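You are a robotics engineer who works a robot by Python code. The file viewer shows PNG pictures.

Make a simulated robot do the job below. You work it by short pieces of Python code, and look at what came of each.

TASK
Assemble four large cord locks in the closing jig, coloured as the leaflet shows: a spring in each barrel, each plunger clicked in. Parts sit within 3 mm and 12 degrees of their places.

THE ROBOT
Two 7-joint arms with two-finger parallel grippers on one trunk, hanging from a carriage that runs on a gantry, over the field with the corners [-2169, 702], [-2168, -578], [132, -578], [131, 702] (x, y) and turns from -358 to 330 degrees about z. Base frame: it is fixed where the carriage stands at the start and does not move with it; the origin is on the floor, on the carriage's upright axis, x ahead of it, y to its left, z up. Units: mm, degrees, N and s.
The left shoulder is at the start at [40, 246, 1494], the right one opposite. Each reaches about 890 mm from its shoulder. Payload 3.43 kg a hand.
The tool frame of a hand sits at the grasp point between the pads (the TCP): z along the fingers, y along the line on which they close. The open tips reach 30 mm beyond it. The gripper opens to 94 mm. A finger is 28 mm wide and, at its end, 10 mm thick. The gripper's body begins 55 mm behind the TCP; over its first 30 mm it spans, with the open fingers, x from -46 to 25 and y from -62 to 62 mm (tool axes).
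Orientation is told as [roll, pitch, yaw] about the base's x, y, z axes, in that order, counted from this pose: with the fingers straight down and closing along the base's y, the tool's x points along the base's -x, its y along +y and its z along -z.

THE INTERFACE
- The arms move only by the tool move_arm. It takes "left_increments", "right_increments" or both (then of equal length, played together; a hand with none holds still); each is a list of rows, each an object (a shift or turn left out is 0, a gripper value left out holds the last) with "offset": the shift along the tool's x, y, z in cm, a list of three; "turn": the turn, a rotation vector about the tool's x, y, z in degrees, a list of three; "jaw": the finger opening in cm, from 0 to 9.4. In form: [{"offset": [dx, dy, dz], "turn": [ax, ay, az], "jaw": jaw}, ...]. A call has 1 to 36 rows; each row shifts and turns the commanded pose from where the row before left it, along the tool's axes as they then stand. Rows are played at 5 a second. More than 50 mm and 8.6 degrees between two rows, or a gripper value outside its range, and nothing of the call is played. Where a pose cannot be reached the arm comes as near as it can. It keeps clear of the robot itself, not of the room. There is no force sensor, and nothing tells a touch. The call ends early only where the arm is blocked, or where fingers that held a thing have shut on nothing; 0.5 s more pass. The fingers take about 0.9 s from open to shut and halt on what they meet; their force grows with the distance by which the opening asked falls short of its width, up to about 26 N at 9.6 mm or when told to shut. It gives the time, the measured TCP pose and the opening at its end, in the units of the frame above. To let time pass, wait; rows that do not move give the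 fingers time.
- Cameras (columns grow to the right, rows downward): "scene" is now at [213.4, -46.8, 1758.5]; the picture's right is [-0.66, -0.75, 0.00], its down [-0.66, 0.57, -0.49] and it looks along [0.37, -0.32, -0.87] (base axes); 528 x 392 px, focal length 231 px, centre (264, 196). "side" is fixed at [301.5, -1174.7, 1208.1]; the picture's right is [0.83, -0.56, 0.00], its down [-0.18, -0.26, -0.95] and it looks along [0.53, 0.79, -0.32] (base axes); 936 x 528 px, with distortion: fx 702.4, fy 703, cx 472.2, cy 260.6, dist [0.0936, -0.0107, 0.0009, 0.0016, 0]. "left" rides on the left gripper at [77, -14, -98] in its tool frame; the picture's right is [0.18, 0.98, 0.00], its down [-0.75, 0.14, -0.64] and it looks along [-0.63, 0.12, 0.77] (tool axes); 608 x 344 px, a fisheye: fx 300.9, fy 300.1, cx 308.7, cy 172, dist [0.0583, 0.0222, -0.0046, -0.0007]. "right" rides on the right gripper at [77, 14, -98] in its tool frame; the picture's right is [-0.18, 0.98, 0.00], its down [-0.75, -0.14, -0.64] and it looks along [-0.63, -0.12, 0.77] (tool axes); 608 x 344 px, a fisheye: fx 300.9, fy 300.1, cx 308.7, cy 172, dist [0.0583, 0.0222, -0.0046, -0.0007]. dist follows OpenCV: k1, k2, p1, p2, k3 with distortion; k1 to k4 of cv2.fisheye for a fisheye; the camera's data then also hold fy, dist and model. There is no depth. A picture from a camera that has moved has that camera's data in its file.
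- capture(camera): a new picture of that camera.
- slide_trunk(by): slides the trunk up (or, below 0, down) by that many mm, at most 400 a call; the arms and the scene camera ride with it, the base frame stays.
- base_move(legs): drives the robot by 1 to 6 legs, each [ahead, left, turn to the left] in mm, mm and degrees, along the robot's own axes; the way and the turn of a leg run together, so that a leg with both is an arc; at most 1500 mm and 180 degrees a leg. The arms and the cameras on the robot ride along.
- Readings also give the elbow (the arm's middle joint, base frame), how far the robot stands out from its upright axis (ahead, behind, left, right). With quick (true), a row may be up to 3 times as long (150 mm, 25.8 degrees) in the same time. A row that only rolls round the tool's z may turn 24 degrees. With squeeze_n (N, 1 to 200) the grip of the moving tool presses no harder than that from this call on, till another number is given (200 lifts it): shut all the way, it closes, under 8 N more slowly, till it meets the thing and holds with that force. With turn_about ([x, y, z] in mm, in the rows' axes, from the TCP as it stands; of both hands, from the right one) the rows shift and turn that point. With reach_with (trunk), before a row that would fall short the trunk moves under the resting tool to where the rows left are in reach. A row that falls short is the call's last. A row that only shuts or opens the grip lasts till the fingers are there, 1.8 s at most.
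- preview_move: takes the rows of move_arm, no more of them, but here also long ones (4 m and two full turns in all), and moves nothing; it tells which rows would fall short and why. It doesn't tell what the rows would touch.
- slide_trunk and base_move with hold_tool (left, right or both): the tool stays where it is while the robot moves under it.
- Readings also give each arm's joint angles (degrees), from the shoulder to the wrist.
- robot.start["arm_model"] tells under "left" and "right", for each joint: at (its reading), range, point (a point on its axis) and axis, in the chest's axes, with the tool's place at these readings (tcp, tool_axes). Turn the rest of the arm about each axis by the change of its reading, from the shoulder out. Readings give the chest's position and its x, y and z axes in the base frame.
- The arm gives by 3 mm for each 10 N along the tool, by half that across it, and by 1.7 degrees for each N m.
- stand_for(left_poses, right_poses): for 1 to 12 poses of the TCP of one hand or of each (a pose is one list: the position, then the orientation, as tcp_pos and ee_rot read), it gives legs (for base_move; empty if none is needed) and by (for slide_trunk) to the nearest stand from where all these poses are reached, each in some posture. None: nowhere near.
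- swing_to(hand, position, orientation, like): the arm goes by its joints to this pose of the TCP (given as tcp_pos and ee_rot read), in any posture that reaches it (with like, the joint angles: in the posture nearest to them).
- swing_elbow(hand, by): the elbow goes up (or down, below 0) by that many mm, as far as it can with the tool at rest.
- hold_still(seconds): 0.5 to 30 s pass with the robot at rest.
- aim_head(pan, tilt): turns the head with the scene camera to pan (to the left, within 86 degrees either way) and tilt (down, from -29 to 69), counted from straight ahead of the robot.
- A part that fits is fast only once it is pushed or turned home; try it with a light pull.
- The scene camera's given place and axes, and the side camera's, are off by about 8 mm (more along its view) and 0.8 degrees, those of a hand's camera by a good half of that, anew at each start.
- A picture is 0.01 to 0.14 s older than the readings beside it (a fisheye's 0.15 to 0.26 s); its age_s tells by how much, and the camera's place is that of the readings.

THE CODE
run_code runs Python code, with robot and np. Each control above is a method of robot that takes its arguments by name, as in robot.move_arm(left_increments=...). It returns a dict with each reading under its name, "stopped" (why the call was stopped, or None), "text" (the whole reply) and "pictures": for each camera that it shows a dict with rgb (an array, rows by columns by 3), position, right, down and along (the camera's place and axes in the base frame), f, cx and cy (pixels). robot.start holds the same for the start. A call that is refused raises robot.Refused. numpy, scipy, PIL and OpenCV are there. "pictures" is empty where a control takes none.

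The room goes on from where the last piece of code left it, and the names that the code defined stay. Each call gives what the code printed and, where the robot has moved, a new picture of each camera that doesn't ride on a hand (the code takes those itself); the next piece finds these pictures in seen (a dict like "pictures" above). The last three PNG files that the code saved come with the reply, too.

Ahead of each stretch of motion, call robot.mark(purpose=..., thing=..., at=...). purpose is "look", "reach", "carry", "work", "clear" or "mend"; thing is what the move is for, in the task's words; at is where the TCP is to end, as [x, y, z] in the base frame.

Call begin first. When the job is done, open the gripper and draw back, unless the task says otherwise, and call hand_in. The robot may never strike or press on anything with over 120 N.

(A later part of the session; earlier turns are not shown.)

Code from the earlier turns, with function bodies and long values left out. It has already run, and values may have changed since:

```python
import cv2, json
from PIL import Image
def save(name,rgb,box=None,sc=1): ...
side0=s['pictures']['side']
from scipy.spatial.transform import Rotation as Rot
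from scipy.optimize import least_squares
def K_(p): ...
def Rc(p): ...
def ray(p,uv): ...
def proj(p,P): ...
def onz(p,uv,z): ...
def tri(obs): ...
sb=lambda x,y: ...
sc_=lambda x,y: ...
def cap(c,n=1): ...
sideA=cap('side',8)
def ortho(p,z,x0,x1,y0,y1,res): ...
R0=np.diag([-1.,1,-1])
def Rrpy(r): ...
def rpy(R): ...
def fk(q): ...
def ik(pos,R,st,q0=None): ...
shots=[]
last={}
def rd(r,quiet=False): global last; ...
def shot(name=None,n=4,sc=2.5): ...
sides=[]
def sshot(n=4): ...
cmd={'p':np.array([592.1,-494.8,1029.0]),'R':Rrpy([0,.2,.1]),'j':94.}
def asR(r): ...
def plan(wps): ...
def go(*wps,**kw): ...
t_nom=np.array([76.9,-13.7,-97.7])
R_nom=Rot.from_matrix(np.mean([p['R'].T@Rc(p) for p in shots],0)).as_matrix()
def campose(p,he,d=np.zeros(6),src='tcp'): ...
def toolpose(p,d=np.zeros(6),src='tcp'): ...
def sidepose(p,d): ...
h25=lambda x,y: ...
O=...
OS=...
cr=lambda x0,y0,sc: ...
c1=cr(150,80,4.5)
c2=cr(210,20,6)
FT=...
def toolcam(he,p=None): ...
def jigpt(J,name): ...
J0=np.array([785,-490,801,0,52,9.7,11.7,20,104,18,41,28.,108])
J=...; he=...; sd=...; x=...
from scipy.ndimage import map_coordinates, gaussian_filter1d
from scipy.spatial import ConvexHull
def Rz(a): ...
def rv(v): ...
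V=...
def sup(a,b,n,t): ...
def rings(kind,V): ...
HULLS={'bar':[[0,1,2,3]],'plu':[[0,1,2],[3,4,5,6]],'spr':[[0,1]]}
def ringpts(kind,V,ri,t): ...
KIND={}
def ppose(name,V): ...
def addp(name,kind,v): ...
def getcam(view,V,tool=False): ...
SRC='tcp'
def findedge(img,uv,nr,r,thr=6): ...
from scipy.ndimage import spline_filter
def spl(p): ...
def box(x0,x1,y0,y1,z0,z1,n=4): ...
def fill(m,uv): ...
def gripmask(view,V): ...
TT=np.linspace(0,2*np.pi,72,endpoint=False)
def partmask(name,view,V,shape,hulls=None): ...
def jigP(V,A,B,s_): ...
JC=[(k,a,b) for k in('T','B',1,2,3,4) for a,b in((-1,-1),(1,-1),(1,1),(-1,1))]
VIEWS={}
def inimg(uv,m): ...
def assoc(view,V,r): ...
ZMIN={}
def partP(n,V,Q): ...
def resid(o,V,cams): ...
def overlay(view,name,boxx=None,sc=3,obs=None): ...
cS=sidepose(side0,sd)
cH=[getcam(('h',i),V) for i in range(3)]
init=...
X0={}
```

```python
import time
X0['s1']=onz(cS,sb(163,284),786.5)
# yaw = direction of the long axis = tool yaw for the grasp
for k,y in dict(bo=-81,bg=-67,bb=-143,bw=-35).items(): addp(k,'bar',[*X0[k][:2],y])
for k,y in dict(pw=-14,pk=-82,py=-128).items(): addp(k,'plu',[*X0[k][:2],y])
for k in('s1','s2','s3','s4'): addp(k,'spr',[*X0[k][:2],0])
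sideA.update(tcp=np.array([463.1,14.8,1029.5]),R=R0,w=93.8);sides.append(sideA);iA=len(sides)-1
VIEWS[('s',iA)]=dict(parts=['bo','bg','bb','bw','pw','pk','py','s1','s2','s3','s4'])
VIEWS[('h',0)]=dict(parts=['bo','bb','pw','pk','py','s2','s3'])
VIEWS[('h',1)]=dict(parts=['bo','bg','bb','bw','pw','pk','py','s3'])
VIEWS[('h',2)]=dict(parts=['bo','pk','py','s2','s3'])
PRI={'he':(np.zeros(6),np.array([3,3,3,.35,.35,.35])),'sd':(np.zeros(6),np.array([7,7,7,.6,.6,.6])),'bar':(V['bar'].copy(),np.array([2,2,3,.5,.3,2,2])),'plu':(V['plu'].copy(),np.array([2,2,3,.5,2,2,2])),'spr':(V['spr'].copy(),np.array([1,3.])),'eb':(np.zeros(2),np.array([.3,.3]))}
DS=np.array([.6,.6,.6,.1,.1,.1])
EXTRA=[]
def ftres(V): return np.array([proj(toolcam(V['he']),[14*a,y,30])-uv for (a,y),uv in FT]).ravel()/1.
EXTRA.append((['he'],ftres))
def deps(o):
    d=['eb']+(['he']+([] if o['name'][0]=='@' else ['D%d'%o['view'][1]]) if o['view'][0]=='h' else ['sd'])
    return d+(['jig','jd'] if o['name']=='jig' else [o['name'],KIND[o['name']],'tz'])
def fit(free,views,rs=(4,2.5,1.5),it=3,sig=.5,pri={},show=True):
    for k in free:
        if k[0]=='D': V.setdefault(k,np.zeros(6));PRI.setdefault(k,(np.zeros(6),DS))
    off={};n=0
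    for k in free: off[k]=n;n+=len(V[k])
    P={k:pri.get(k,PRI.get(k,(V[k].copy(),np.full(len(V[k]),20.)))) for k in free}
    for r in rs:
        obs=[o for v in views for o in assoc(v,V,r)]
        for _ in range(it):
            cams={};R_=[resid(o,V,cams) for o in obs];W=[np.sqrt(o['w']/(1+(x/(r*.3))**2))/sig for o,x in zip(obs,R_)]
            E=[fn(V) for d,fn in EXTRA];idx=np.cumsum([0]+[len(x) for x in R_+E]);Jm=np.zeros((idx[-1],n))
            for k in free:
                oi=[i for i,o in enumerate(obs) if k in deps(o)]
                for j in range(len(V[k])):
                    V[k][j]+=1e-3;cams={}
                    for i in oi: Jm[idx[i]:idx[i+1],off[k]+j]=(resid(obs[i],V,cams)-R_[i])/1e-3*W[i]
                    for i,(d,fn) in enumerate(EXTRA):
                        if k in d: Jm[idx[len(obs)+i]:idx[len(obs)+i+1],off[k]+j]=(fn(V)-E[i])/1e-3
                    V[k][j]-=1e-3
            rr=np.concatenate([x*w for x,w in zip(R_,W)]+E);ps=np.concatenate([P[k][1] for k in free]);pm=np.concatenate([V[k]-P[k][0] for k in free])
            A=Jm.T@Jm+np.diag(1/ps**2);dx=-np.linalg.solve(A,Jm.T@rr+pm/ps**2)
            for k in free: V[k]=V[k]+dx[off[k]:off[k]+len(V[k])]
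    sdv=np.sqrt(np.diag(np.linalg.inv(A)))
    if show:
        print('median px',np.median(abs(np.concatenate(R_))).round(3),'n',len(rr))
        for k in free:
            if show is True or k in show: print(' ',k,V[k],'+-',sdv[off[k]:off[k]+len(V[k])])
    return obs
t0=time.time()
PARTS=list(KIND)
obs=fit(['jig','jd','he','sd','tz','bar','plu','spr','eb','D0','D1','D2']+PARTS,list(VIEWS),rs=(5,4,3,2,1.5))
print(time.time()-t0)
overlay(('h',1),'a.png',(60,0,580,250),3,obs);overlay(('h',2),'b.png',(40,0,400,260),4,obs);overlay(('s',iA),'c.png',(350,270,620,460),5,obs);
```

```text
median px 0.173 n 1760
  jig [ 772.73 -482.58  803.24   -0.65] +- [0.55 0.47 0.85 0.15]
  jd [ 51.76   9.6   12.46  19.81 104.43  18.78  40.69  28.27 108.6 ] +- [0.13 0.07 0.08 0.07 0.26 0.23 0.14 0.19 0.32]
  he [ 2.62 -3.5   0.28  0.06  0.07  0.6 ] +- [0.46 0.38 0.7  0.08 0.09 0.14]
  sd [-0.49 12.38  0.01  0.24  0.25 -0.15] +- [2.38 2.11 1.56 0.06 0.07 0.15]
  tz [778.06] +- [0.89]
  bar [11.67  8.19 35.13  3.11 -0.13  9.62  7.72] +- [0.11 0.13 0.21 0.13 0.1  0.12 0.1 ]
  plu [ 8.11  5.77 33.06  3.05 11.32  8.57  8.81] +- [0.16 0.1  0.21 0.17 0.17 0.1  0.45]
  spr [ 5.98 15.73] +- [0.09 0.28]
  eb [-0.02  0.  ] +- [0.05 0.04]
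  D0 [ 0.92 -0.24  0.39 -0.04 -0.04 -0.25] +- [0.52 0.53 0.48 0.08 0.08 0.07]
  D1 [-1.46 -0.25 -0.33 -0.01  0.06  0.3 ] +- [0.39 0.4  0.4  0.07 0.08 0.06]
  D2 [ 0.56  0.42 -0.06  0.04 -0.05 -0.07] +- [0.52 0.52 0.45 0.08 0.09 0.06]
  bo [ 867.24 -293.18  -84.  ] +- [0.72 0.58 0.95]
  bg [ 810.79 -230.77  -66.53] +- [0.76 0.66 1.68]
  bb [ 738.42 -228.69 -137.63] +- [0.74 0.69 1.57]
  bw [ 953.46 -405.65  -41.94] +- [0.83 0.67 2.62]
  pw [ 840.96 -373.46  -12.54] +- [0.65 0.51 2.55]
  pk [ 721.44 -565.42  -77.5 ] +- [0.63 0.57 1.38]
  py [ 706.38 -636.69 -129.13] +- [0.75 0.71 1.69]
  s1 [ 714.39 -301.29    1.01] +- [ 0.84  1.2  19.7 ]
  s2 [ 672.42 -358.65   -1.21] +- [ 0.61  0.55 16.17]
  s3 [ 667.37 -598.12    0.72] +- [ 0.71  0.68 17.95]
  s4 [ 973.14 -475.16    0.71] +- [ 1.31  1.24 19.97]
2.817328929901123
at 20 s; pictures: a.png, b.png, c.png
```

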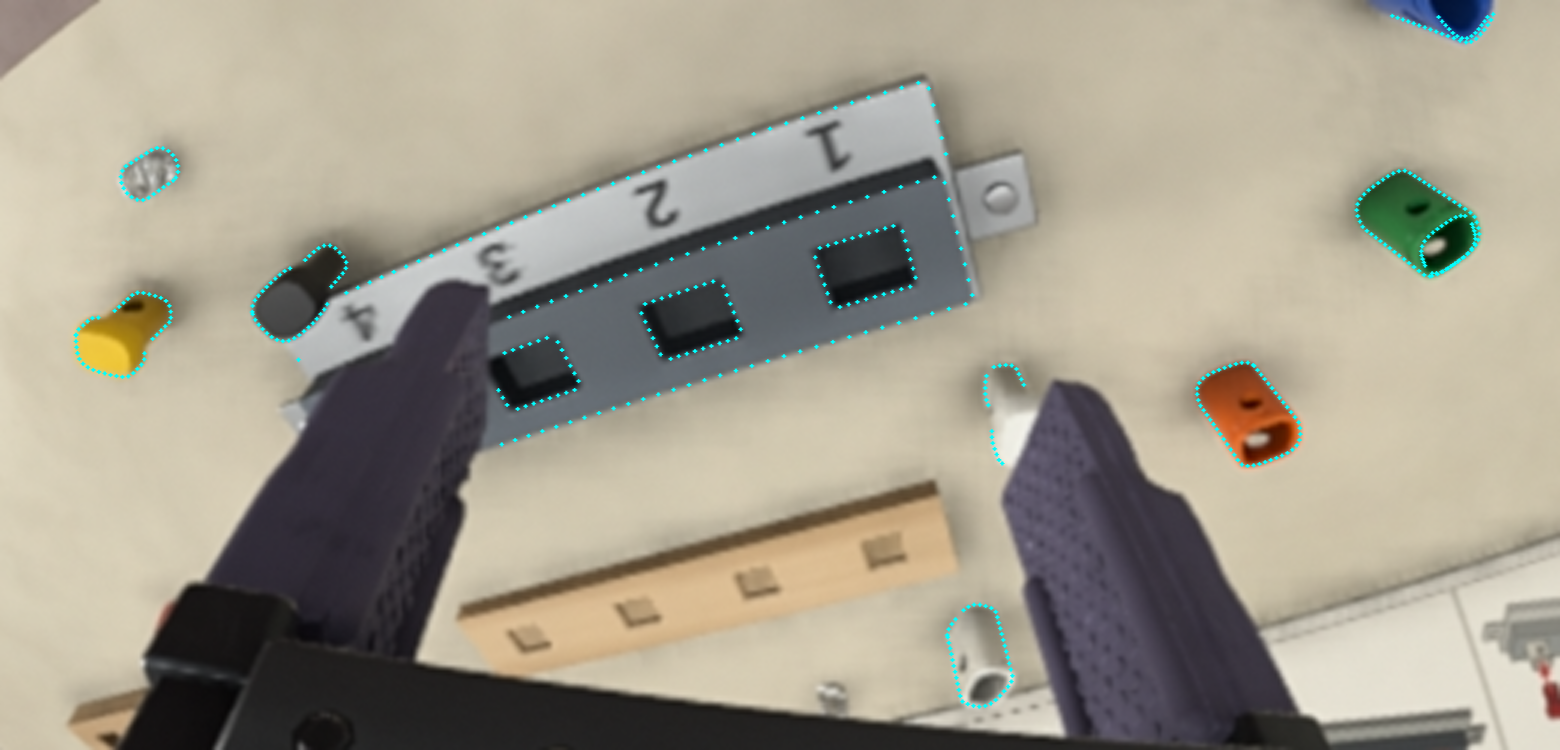

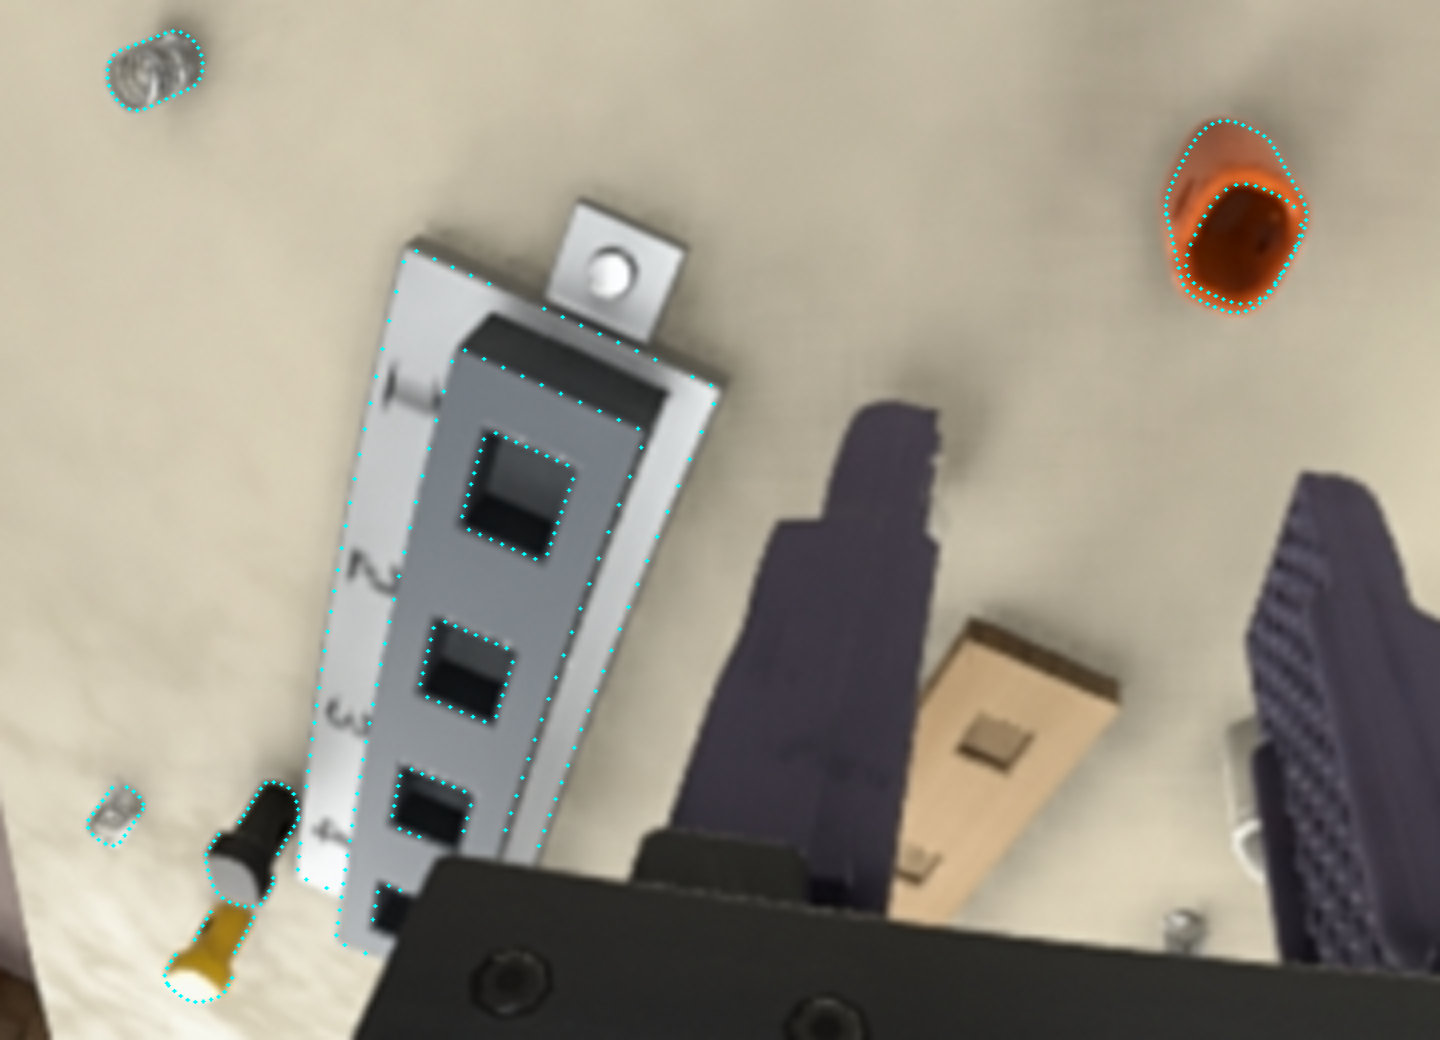

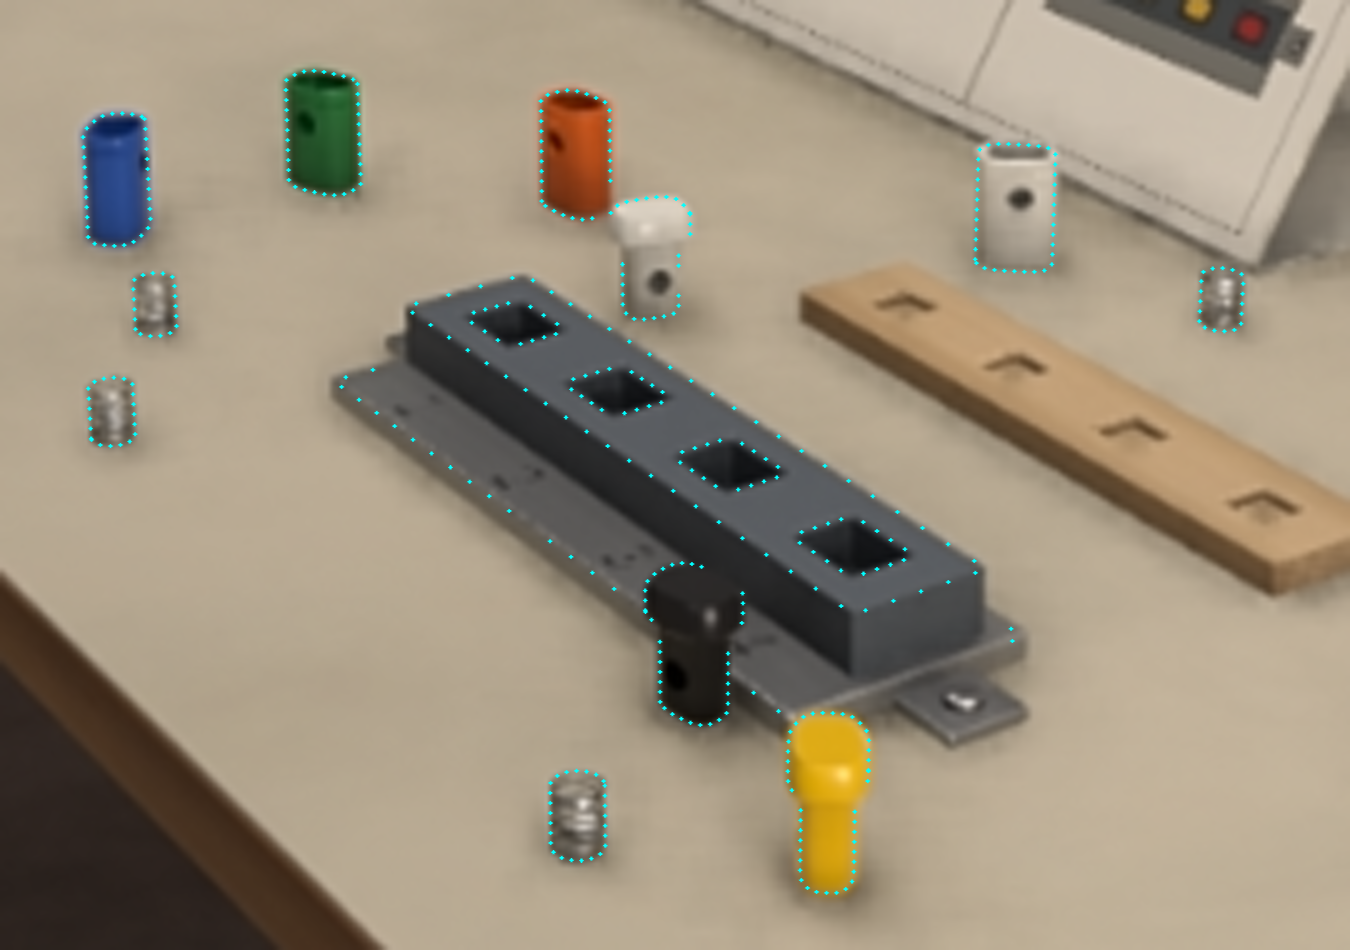

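```python
cmd['p']=np.array([855.6,-320.7,900.1]);cmd['R']=Rrpy([0,0,-70.3])
robot.mark(purpose='reach',thing='orange barrel',at=[867.2,-293.2,831])
go(([867.2,-293.2,858],-84,None,22))
def look(parts,occ=[],jig=True,**kw):
    p=shot();i=len(shots)-1;p['cmd']=(cmd['p'].copy(),cmd['R'].copy());p['q']=last['left_joint angles'];p['chest']=last['chest position'];VIEWS[('h',i)]=dict(parts=list(parts),occ=list(occ),jig=jig,**kw);sshot();p['side']=len(sides)-1;return i
i=look(['bo','pw','pk','py','s1','s2','s3','bw'])
V['bar']=np.array([11.5,8.6,35,3,0.1,9.2,6.4])
fit(['D%d'%i],[('h',i)],rs=(6,4,2))
obs=fit(['jig','jd','he','sd','tz','bar','plu','spr','eb']+['D%d'%k for k in range(i+1)]+PARTS,list(VIEWS),rs=(1.5,1.5,1.2))
overlay(('h',i),'a.png',(40,0,460,260),3.5,obs);save('b.png',shots[i]['rgb'],(250,50,400,180),8)
```

```text
t 20.7 stopped None tcp [867.2, -294.3, 858.4] [0.2, 0.1, -83.8] w 43.3 q [13.1, 22.4, 71.7, 73.6, -33.8, -100.3, -69.5] chest [128.5, -509.8, 1314.4]
  err [ 0.  -1.1  0.4] [ 0.12 -0.19  0.2 ] rows 3
shot 3 [ 867.2 -294.3  858.4] [0.2, 0.1, -83.8] 43.3
median px 0.895 n 140
  D3 [-0.53 -2.94 -1.17  0.06 -0.07  0.02] +- [0.13 0.23 0.29 0.09 0.09 0.07]
median px 0.156 n 1799
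  jig [ 772.83 -482.14  802.43   -0.61] +- [0.49 0.43 0.74 0.14]
  jd [ 51.79   9.68  12.51  19.73 104.54  18.94  40.71  28.62 108.74] +- [0.12 0.07 0.08 0.06 0.23 0.22 0.13 0.19 0.3 ]
  he [ 2.06 -3.59  0.36  0.01  0.23  0.54] +- [0.45 0.37 0.69 0.08 0.08 0.13]
  sd [-1.96 11.68  1.36  0.14  0.22 -0.15] +- [2.26 1.96 1.56 0.06 0.07 0.14]
  tz [777.17] +- [0.77]
  bar [11.84  8.85 34.34  2.73  0.07  9.15  7.04] +- [0.1  0.1  0.21 0.1  0.09 0.12 0.09]
  plu [ 8.2   5.82 33.07  3.02 11.39  8.64  8.69] +- [0.17 0.11 0.21 0.17 0.17 0.11 0.46]
  spr [ 6.04 15.82] +- [0.09 0.28]
  eb [-0.06 -0.01] +- [0.05 0.05]
  D0 [ 0.91 -0.33  0.6  -0.04 -0.08 -0.24] +- [0.51 0.53 0.47 0.08 0.08 0.07]
  D1 [-1.46 -0.   -0.38  0.    0.1   0.3 ] +- [0.37 0.38 0.37 0.07 0.08 0.06]
  D2 [ 1.08  1.63  0.62  0.02 -0.02 -0.17] +- [0.39 0.4  0.39 0.08 0.08 0.06]
  D3 [-0.52 -1.38 -0.84  0.02 -0.05  0.09] +- [0.43 0.45 0.43 0.09 0.09 0.08]
  bo [ 867.68 -292.17  -83.81] +- [0.53 0.49 0.92]
  bg [ 811.02 -229.57  -67.61] +- [0.61 0.57 2.15]
  bb [ 738.02 -228.41 -132.13] +- [0.61 0.61 1.91]
  bw [ 954.16 -404.91  -37.93] +- [0.65 0.59 2.81]
  pw [ 841.08 -372.84  -12.18] +- [0.52 0.45 2.49]
  pk [ 721.53 -565.11  -77.38] +- [0.61 0.54 1.43]
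  py [ 706.47 -636.41 -129.3 ] +- [0.73 0.66 1.69]
  s1 [ 713.63 -301.71   -0.37] +- [ 0.64  0.6  17.66]
  s2 [ 672.17 -357.83   -2.5 ] +- [ 0.56  0.52 17.95]
  s3 [ 667.36 -597.82    0.19] +- [ 0.7   0.65 16.28]
  s4 [ 973.83 -474.77    1.38] +- [ 1.24  1.22 19.87]
at 21 s; pictures: scene, side, a.png, b.png
```

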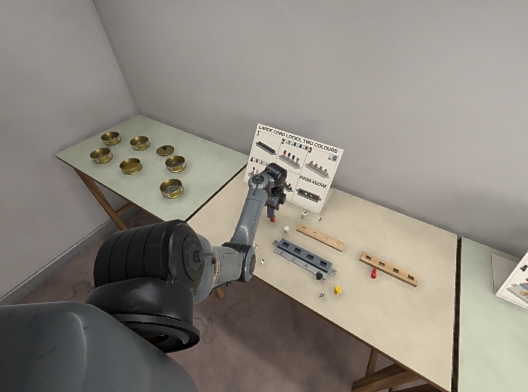

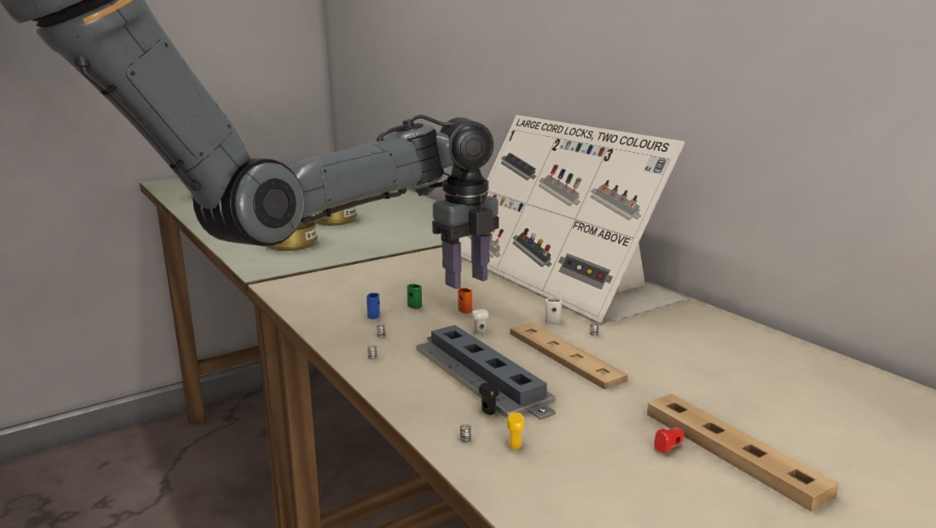

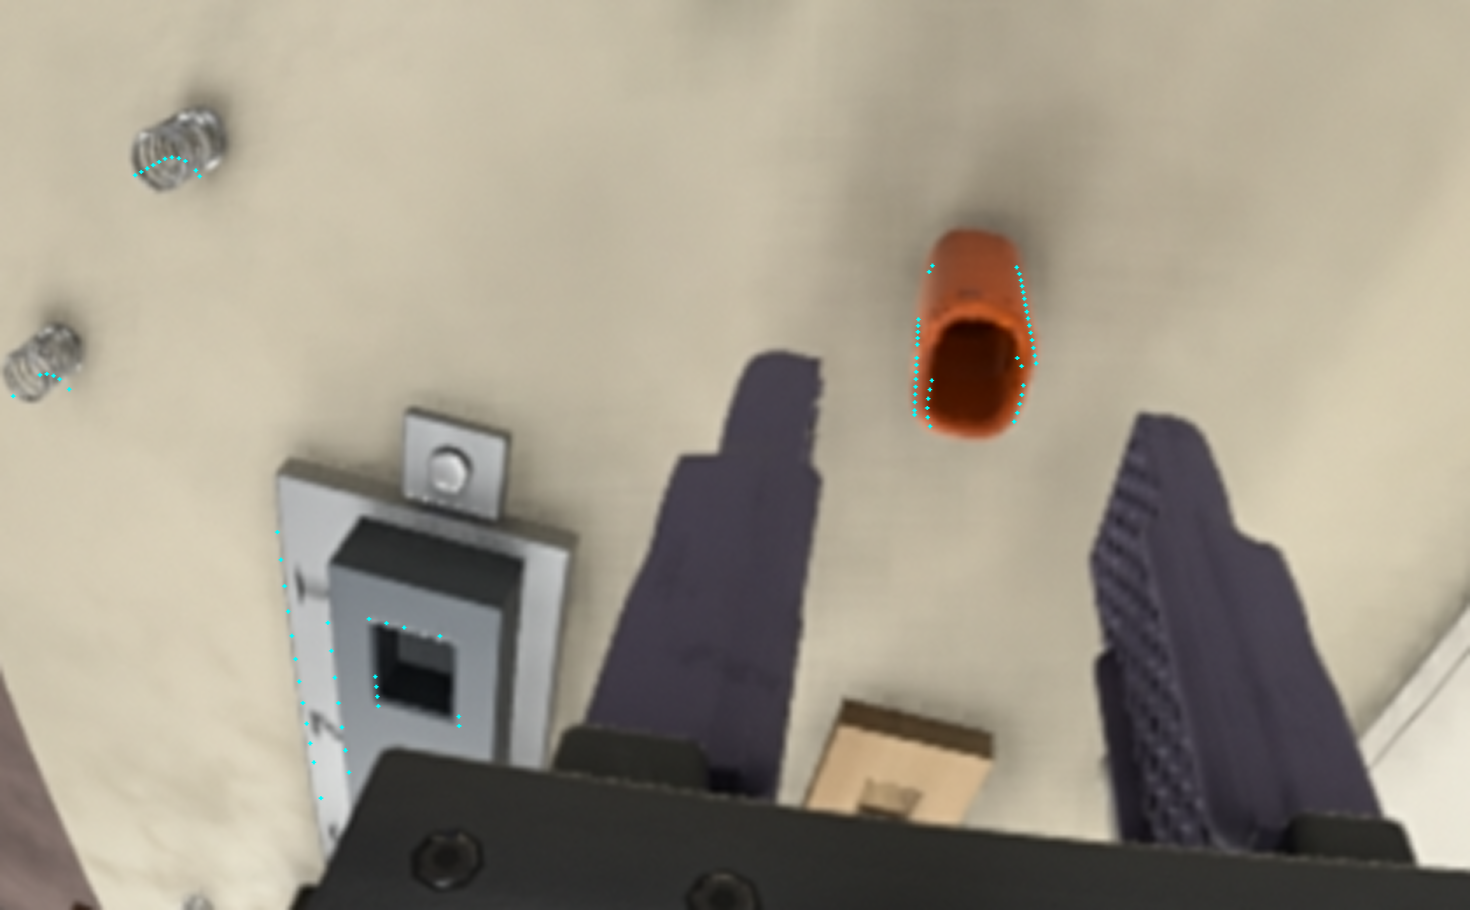

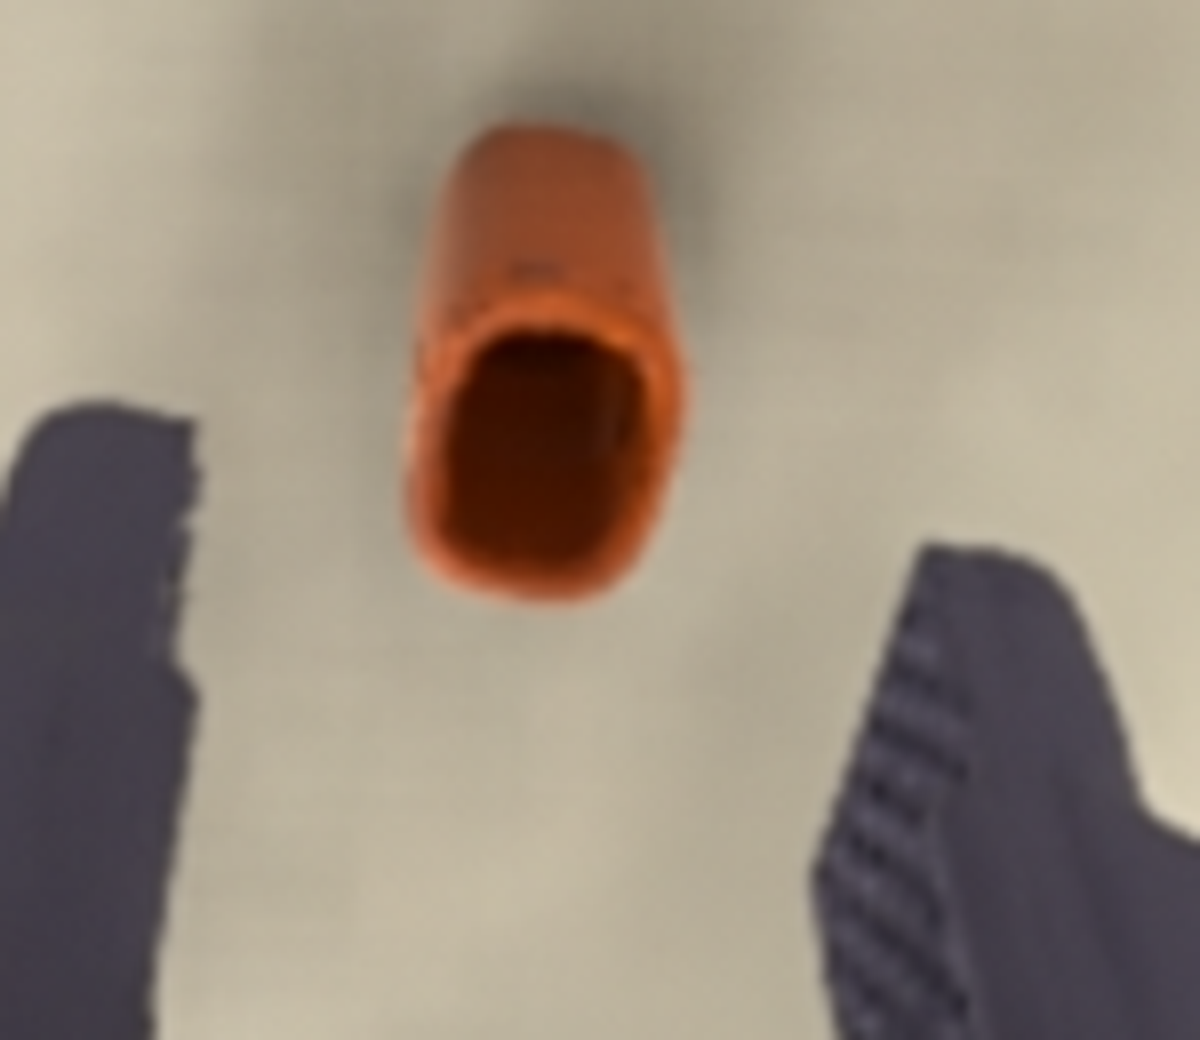

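```python
q=robot.capture(camera='left')['pictures']['left'];print(q['age_s'],shots[3]['age_s'],q['position'],shots[3]['position'])
print([p['age_s'] for p in shots])
save('a.png',np.vstack([shots[3]['rgb'],q['rgb']]),None,2)
```

```text
0.225 0.225 [ 842.7 -219.5  956.3] [ 842.7 -219.5  956.3]
[0.235, 0.233, 0.23, 0.225]
at 21 s; pictures: a.png
```

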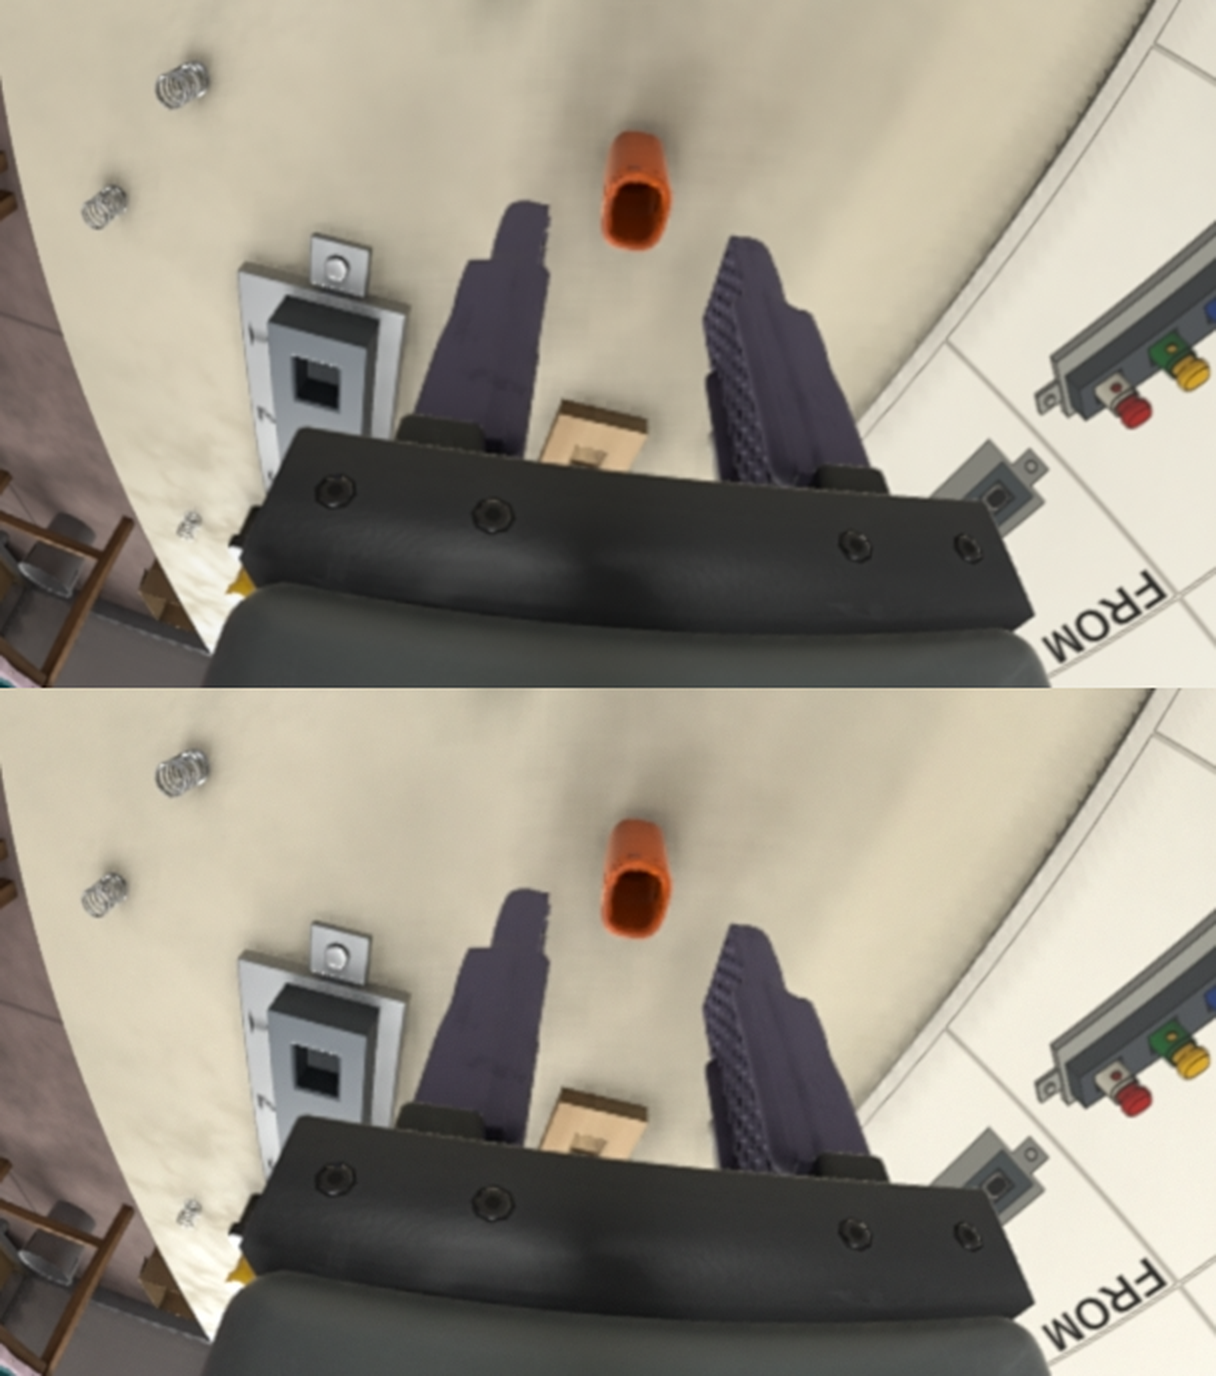

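```python
rd(robot.hold_still(seconds=0.5))
del VIEWS[('h',3)]
i=look(['bo','pw','s1','s2','s3'])
print(abs(shots[i]['rgb']-shots[3]['rgb']).mean(),shots[i]['position'])
PRI['D1']=(np.zeros(6),np.array([6,6,6,.15,.15,2]))
fit(['D%d'%i],[('h',i)],rs=(6,4,2))
def gfit(extra=[],rs=(2.5,1.5,1.5,1.2),**kw):
    used=sorted({n for c in VIEWS.values() for n in c['parts']})
    return fit(['jig','jd','he','sd','tz','bar','plu','spr','eb']+['D%d'%k for a,k in VIEWS if a=='h']+used+extra,list(VIEWS),rs=rs,**kw)
obs=gfit()
overlay(('h',i),'a.png',(40,0,460,260),3.5,obs);
```

```text
t 21.2 stopped None tcp [866.4, -293.8, 859.2] [0.2, 0.1, -83.8] w 43.3 q [13.1, 22.3, 71.6, 73.8, -33.8, -100.3, -69.4] chest [128.4, -510.1, 1314.4]
shot 4 [ 866.4 -293.8  859.2] [0.2, 0.1, -83.8] 43.3
11.180046 [ 842.7 -219.6  956.4]
median px 0.445 n 281
  D4 [ 2.52  1.   -0.42  0.    0.02 -0.02] +- [0.11 0.12 0.2  0.06 0.07 0.04]
median px 0.157 n 1953
  jig [ 771.25 -482.43  803.01   -0.5 ] +- [0.53 0.5  0.79 0.14]
  jd [ 51.64   9.69  12.51  19.67 104.18  18.88  40.58  28.46 108.3 ] +- [0.12 0.07 0.08 0.06 0.23 0.2  0.13 0.18 0.29]
  he [ 2.05 -3.32  0.31  0.08  0.25  0.65] +- [0.45 0.38 0.7  0.08 0.08 0.13]
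  sd [-0.33 12.21  0.18  0.18  0.22 -0.  ] +- [2.35 2.03 1.54 0.06 0.07 0.14]
  tz [777.79] +- [0.82]
  bar [11.68  8.54 34.71  2.76  0.34  9.13  7.07] +- [0.09 0.09 0.19 0.08 0.09 0.09 0.1 ]
  plu [ 8.2   5.84 32.99  3.04 11.4   8.61  8.8 ] +- [0.17 0.11 0.21 0.17 0.17 0.1  0.47]
  spr [ 6.05 15.86] +- [0.08 0.23]
  eb [-0.09 -0.05] +- [0.05 0.04]
  D0 [ 0.32 -0.28  0.53 -0.04 -0.03 -0.11] +- [0.56 0.56 0.5  0.08 0.09 0.07]
  D1 [-2.88 -0.79 -0.49  0.11  0.06  0.56] +- [0.49 0.49 0.45 0.09 0.11 0.07]
  D2 [-0.74  0.58  0.16  0.01  0.03  0.03] +- [0.41 0.41 0.41 0.07 0.08 0.06]
  D4 [ 0.47 -0.38 -0.7  -0.01 -0.02  0.05] +- [0.44 0.44 0.42 0.08 0.08 0.07]
  bb [ 735.72 -229.87 -133.05] +- [0.62 0.62 1.79]
  bg [ 808.53 -230.71  -66.81] +- [0.61 0.58 2.1 ]
  bo [ 865.14 -292.95  -80.82] +- [0.54 0.51 0.73]
  bw [ 951.8  -404.85  -37.96] +- [0.67 0.62 2.5 ]
  pk [ 720.26 -565.24  -77.68] +- [0.66 0.6  1.38]
  pw [ 839.1  -373.28  -12.04] +- [0.54 0.49 2.4 ]
  py [ 705.43 -636.33 -128.48] +- [0.78 0.72 1.71]
  s1 [ 712.64 -301.33    0.05] +- [ 0.58  0.54 15.17]
  s2 [ 670.65 -358.73   -4.19] +- [ 0.57  0.56 16.77]
  s3 [ 666.35 -598.02   10.37] +- [ 0.74  0.71 14.91]
  s4 [ 971.7  -474.37    0.58] +- [ 1.25  1.24 19.89]
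at 21 s; pictures: scene, side, a.png
```

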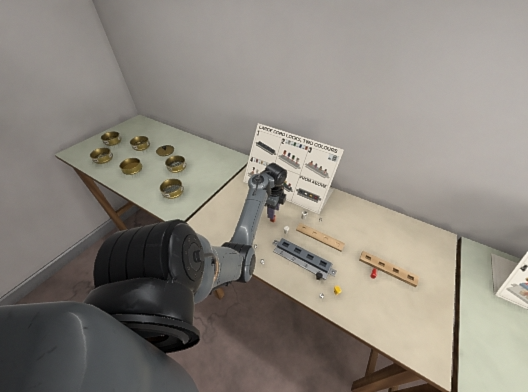

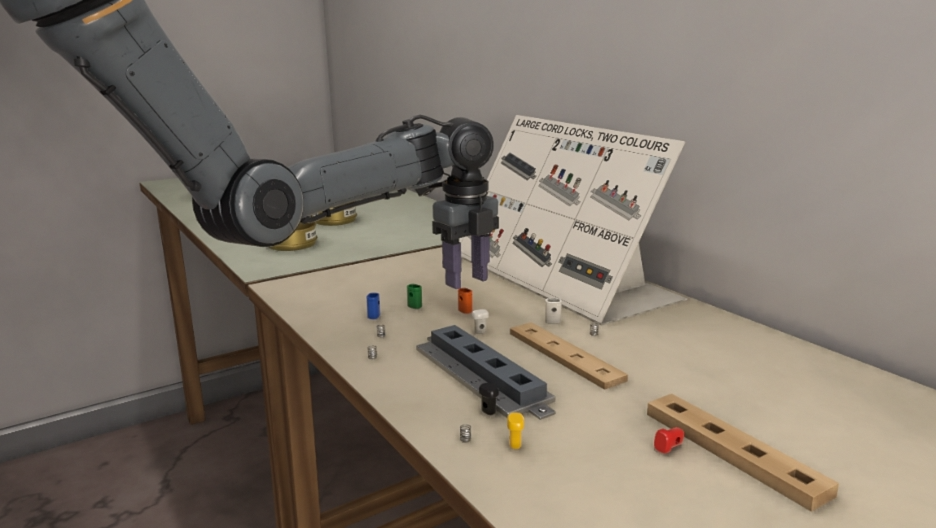

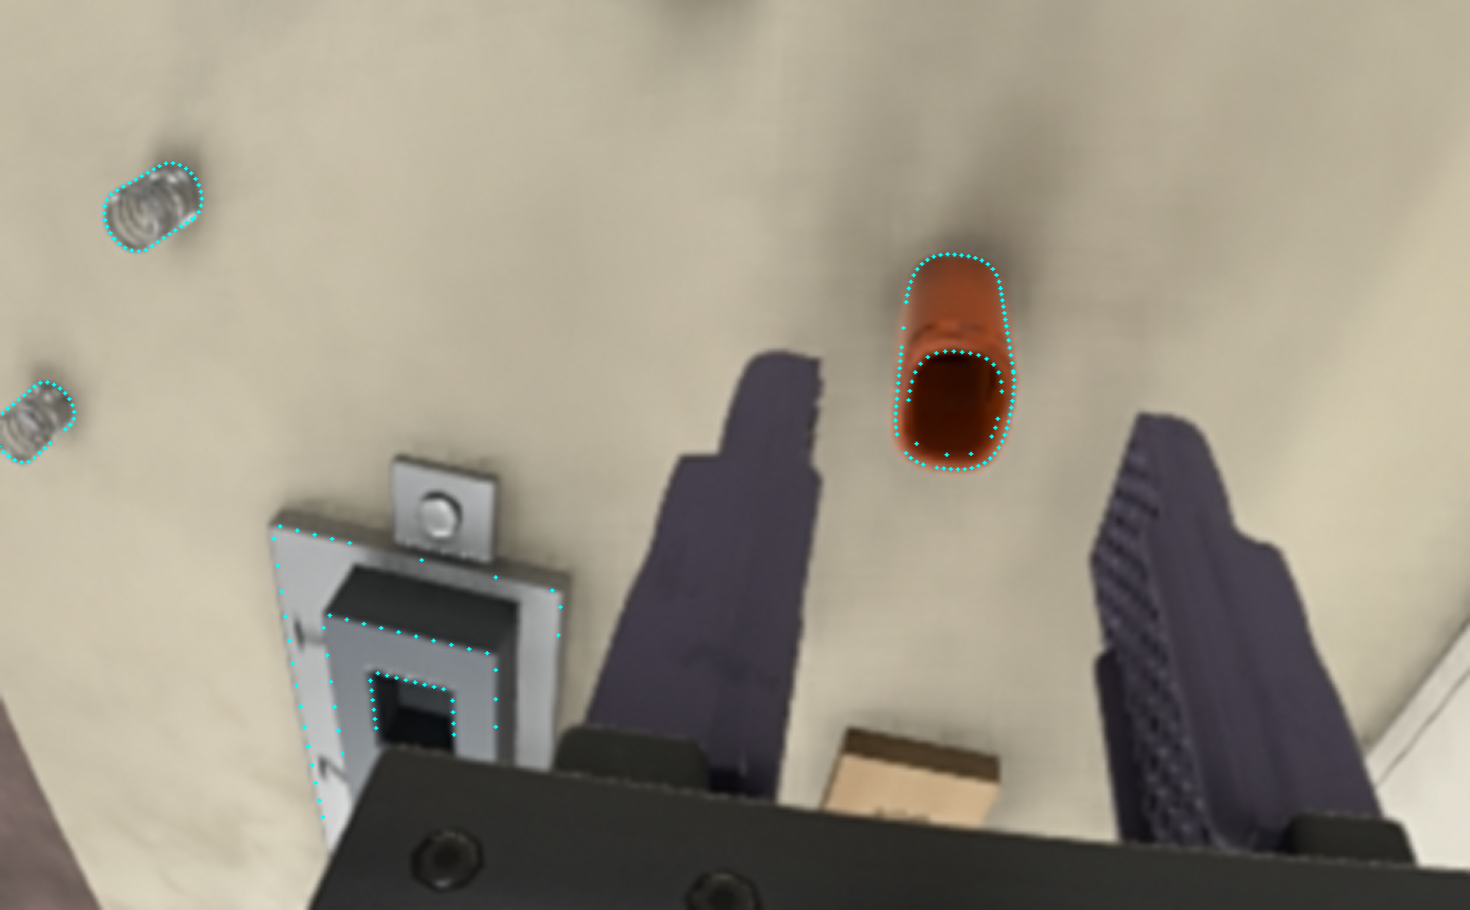

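```python
for p in shots:
    T,R=toolpose(p,src='cam');print(T,T-p['tcp'],Rot.from_matrix(R@p['R'].T).as_rotvec(degrees=True))
SRC='cam';DS=np.array([.25,.25,.25,.04,.04,.04])
for k in('D2','D4'): PRI[k]=(np.zeros(6),DS)
PRI['D0']=(np.zeros(6),np.array([3,3,.5,.05,.05,.3]))
for a,k in VIEWS:
    if a=='h':
        T,R=toolpose(shots[k],V['D%d'%k],'tcp');T2,R2=toolpose(shots[k],src='cam');V['D%d'%k]=np.r_[T-T2,Rot.from_matrix(R@R2.T).as_rotvec(degrees=True)]
obs=gfit()
def now(i=None):
    i=len(shots)-1 if i is None else i
    return toolpose(shots[i],V.get('D%d'%i,np.zeros(6)),'cam')
T,R=now();print(T,rpy(R),cmd['p'],rpy(cmd['R']))
```

```text
[ 589.54 -495.42 1029.57] [-2.66  0.58  1.07] [-0.03  0.01 -0.1 ]
[ 743.25 -425.71  935.9 ] [-2.05 -1.21 -1.3 ] [ 0.02 -0.02  0.09]
[ 854.08 -320.7   900.65] [-1.92  0.5   0.45] [ 0.01 -0.    0.01]
[ 864.96 -294.08  858.37] [-2.24  0.22 -0.03] [ 0.12 -0.06 -0.06]
[ 865.23 -294.28  858.62] [-1.17 -0.48 -0.58] [ 0.04 -0.14  0.03]
median px 0.159 n 1952
  jig [ 770.45 -483.11  802.99   -0.33] +- [0.68 0.86 0.88 0.18]
  jd [ 51.73   9.71  12.54  19.7  104.36  18.96  40.63  28.48 108.43] +- [0.16 0.08 0.09 0.07 0.33 0.2  0.15 0.19 0.38]
  he [ 1.97 -3.4   0.32  0.14  0.25  0.45] +- [0.45 0.39 0.7  0.07 0.06 0.18]
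  sd [0.53 9.12 0.47 0.19 0.22 0.18] +- [3.27 3.24 1.55 0.05 0.07 0.18]
  tz [777.78] +- [0.94]
  bar [11.69  8.53 34.8   2.77  0.34  9.16  7.07] +- [0.09 0.09 0.21 0.08 0.09 0.1  0.11]
  plu [ 8.21  5.85 33.01  3.04 11.43  8.62  8.89] +- [0.17 0.11 0.22 0.17 0.17 0.11 0.43]
  spr [ 6.07 15.78] +- [0.09 0.23]
  eb [-0.09 -0.06] +- [0.05 0.04]
  D0 [ 1.76 -1.78  0.29 -0.01  0.01 -0.09] +- [1.12 1.37 0.44 0.05 0.05 0.07]
  D1 [-2.05 -0.2   1.17  0.12  0.05  0.45] +- [0.67 0.73 0.34 0.08 0.1  0.05]
  D2 [-0.14 -0.01 -0.14  0.01 -0.01 -0.  ] +- [0.2  0.2  0.2  0.04 0.04 0.03]
  D4 [ 0.13  0.01  0.06 -0.02  0.01  0.01] +- [0.2  0.2  0.21 0.04 0.04 0.03]
  bb [ 734.03 -230.43 -132.97] +- [0.54 0.66 1.8 ]
  bg [ 806.93 -231.    -66.69] +- [0.46 0.51 2.06]
  bo [ 863.8  -293.1   -80.57] +- [0.36 0.44 0.73]
  bw [ 950.93 -404.87  -38.28] +- [0.67 0.7  2.57]
  pk [ 719.63 -566.22  -77.6 ] +- [0.95 1.11 1.41]
  pw [ 838.02 -373.61  -11.88] +- [0.47 0.59 2.38]
  py [ 704.98 -637.51 -128.31] +- [1.16 1.29 1.71]
  s1 [ 711.24 -301.96    1.61] +- [ 0.56  0.67 17.55]
  s2 [ 669.32 -359.57    0.47] +- [ 0.65  0.81 12.64]
  s3 [ 665.76 -599.21   12.99] +- [ 1.1   1.26 11.57]
  s4 [ 970.99 -474.5     1.21] +- [ 1.3   1.35 19.95]
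[ 865.36 -294.27  858.68] [  0.33   0.11 -83.76] [ 867.2 -293.2  858. ] [  0.   0. -84.]
at 21 s; pictures: none, as the robot has not moved
```

```python
def sync():
    T,R=now();cmd['p']=T.copy();cmd['R']=R.copy()
def go(*wps,settle=2,**kw):
    rows,p,R,j=plan(wps)
    rows=[{k:v for k,v in r_.items() if k=='jaw' or np.abs(v).max()>1e-7} or {'offset':[0,0,0]} for r_ in rows]+[{'offset':[0,0,0]}]*settle
    r=rd(robot.move_arm(left_increments=rows,**kw))
    cmd.update(p=p,R=R,j=j)
    print('  err',np.array(r['left_tcp_pos'])-[2,0,0]-p,Rot.from_matrix(Rrpy(r['left_ee_rot'])@R.T).as_rotvec(degrees=True),'rows',len(rows))
    extra=r['text'].split('head pan')[-1].split('\n')[1:]
    if extra: print('  ',extra)
    return r
def pocket(k): return (jigpt(np.r_[V['jig'],V['jd']],(k,1,1))+jigpt(np.r_[V['jig'],V['jd']],(k,-1,-1)))/2
def inhand(n,i=None):
    T,R=now(i);t,Q=ppose(n,V);M=R0.T@R.T@Q
    yaw=np.degrees(np.arctan2(M[1,0],M[0,0]));v=Rot.from_matrix(M@Rz(-yaw)).as_rotvec(degrees=True)
    addp('@'+n,KIND[n],[*(R.T@(t-T)),v[0],v[1],yaw]);return V['@'+n]
sync()
g=np.array([*V['bo'][:2],V['tz'][0]+34.8-12+30]);y=V['bo'][2]
robot.mark(purpose='reach',thing='orange barrel',at=g.tolist())
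go((g,y,None,14),(g,y,0))
i=look(['s1','s2'],occ=['bo']);print(now()[0]-cmd['p'],rpy(now()[1]))
print(inhand('bo'));VIEWS[('h',i)].update(parts=['@bo','s1','s2'],occ=[])
obs=fit(['@bo','D%d'%i],[('h',i)],pri={'@bo':(V['@bo'].copy(),np.array([1,1,.3,2,2,4]))})
overlay(('h',i),'a.png',(240,70,400,200),7,obs);save('b.png',sides[-1]['rgb'],(420,240,520,340),8)
```

```text
t 23.4 stopped None tcp [864.8, -291.6, 829.9] [-0.3, 0.0, -80.8] w 17.3 q [11.1, 22.7, 70.3, 69.7, -31.6, -95.9, -67.0] chest [128.4, -510.1, 1314.4]
  err [-1.    1.5  -0.68] [-0.05  0.3  -0.23] rows 6
shot 5 [ 864.8 -291.6  829.9] [-0.3, 0.0, -80.8] 17.3
[0.01 1.87 0.02] [ -0.14   0.05 -80.69]
[-1.89 -0.18 52.82  0.14 -0.05  0.11]
median px 0.25 n 205
  @bo [-1.05 -0.07 52.71 -0.05 -0.11  1.34] +- [0.16 0.24 0.26 0.58 0.26 2.88]
  D5 [-0.13 -0.47  0.35 -0.01  0.03  0.03] +- [0.14 0.14 0.15 0.04 0.04 0.03]
at 23 s; pictures: scene, side, a.png, b.png
```

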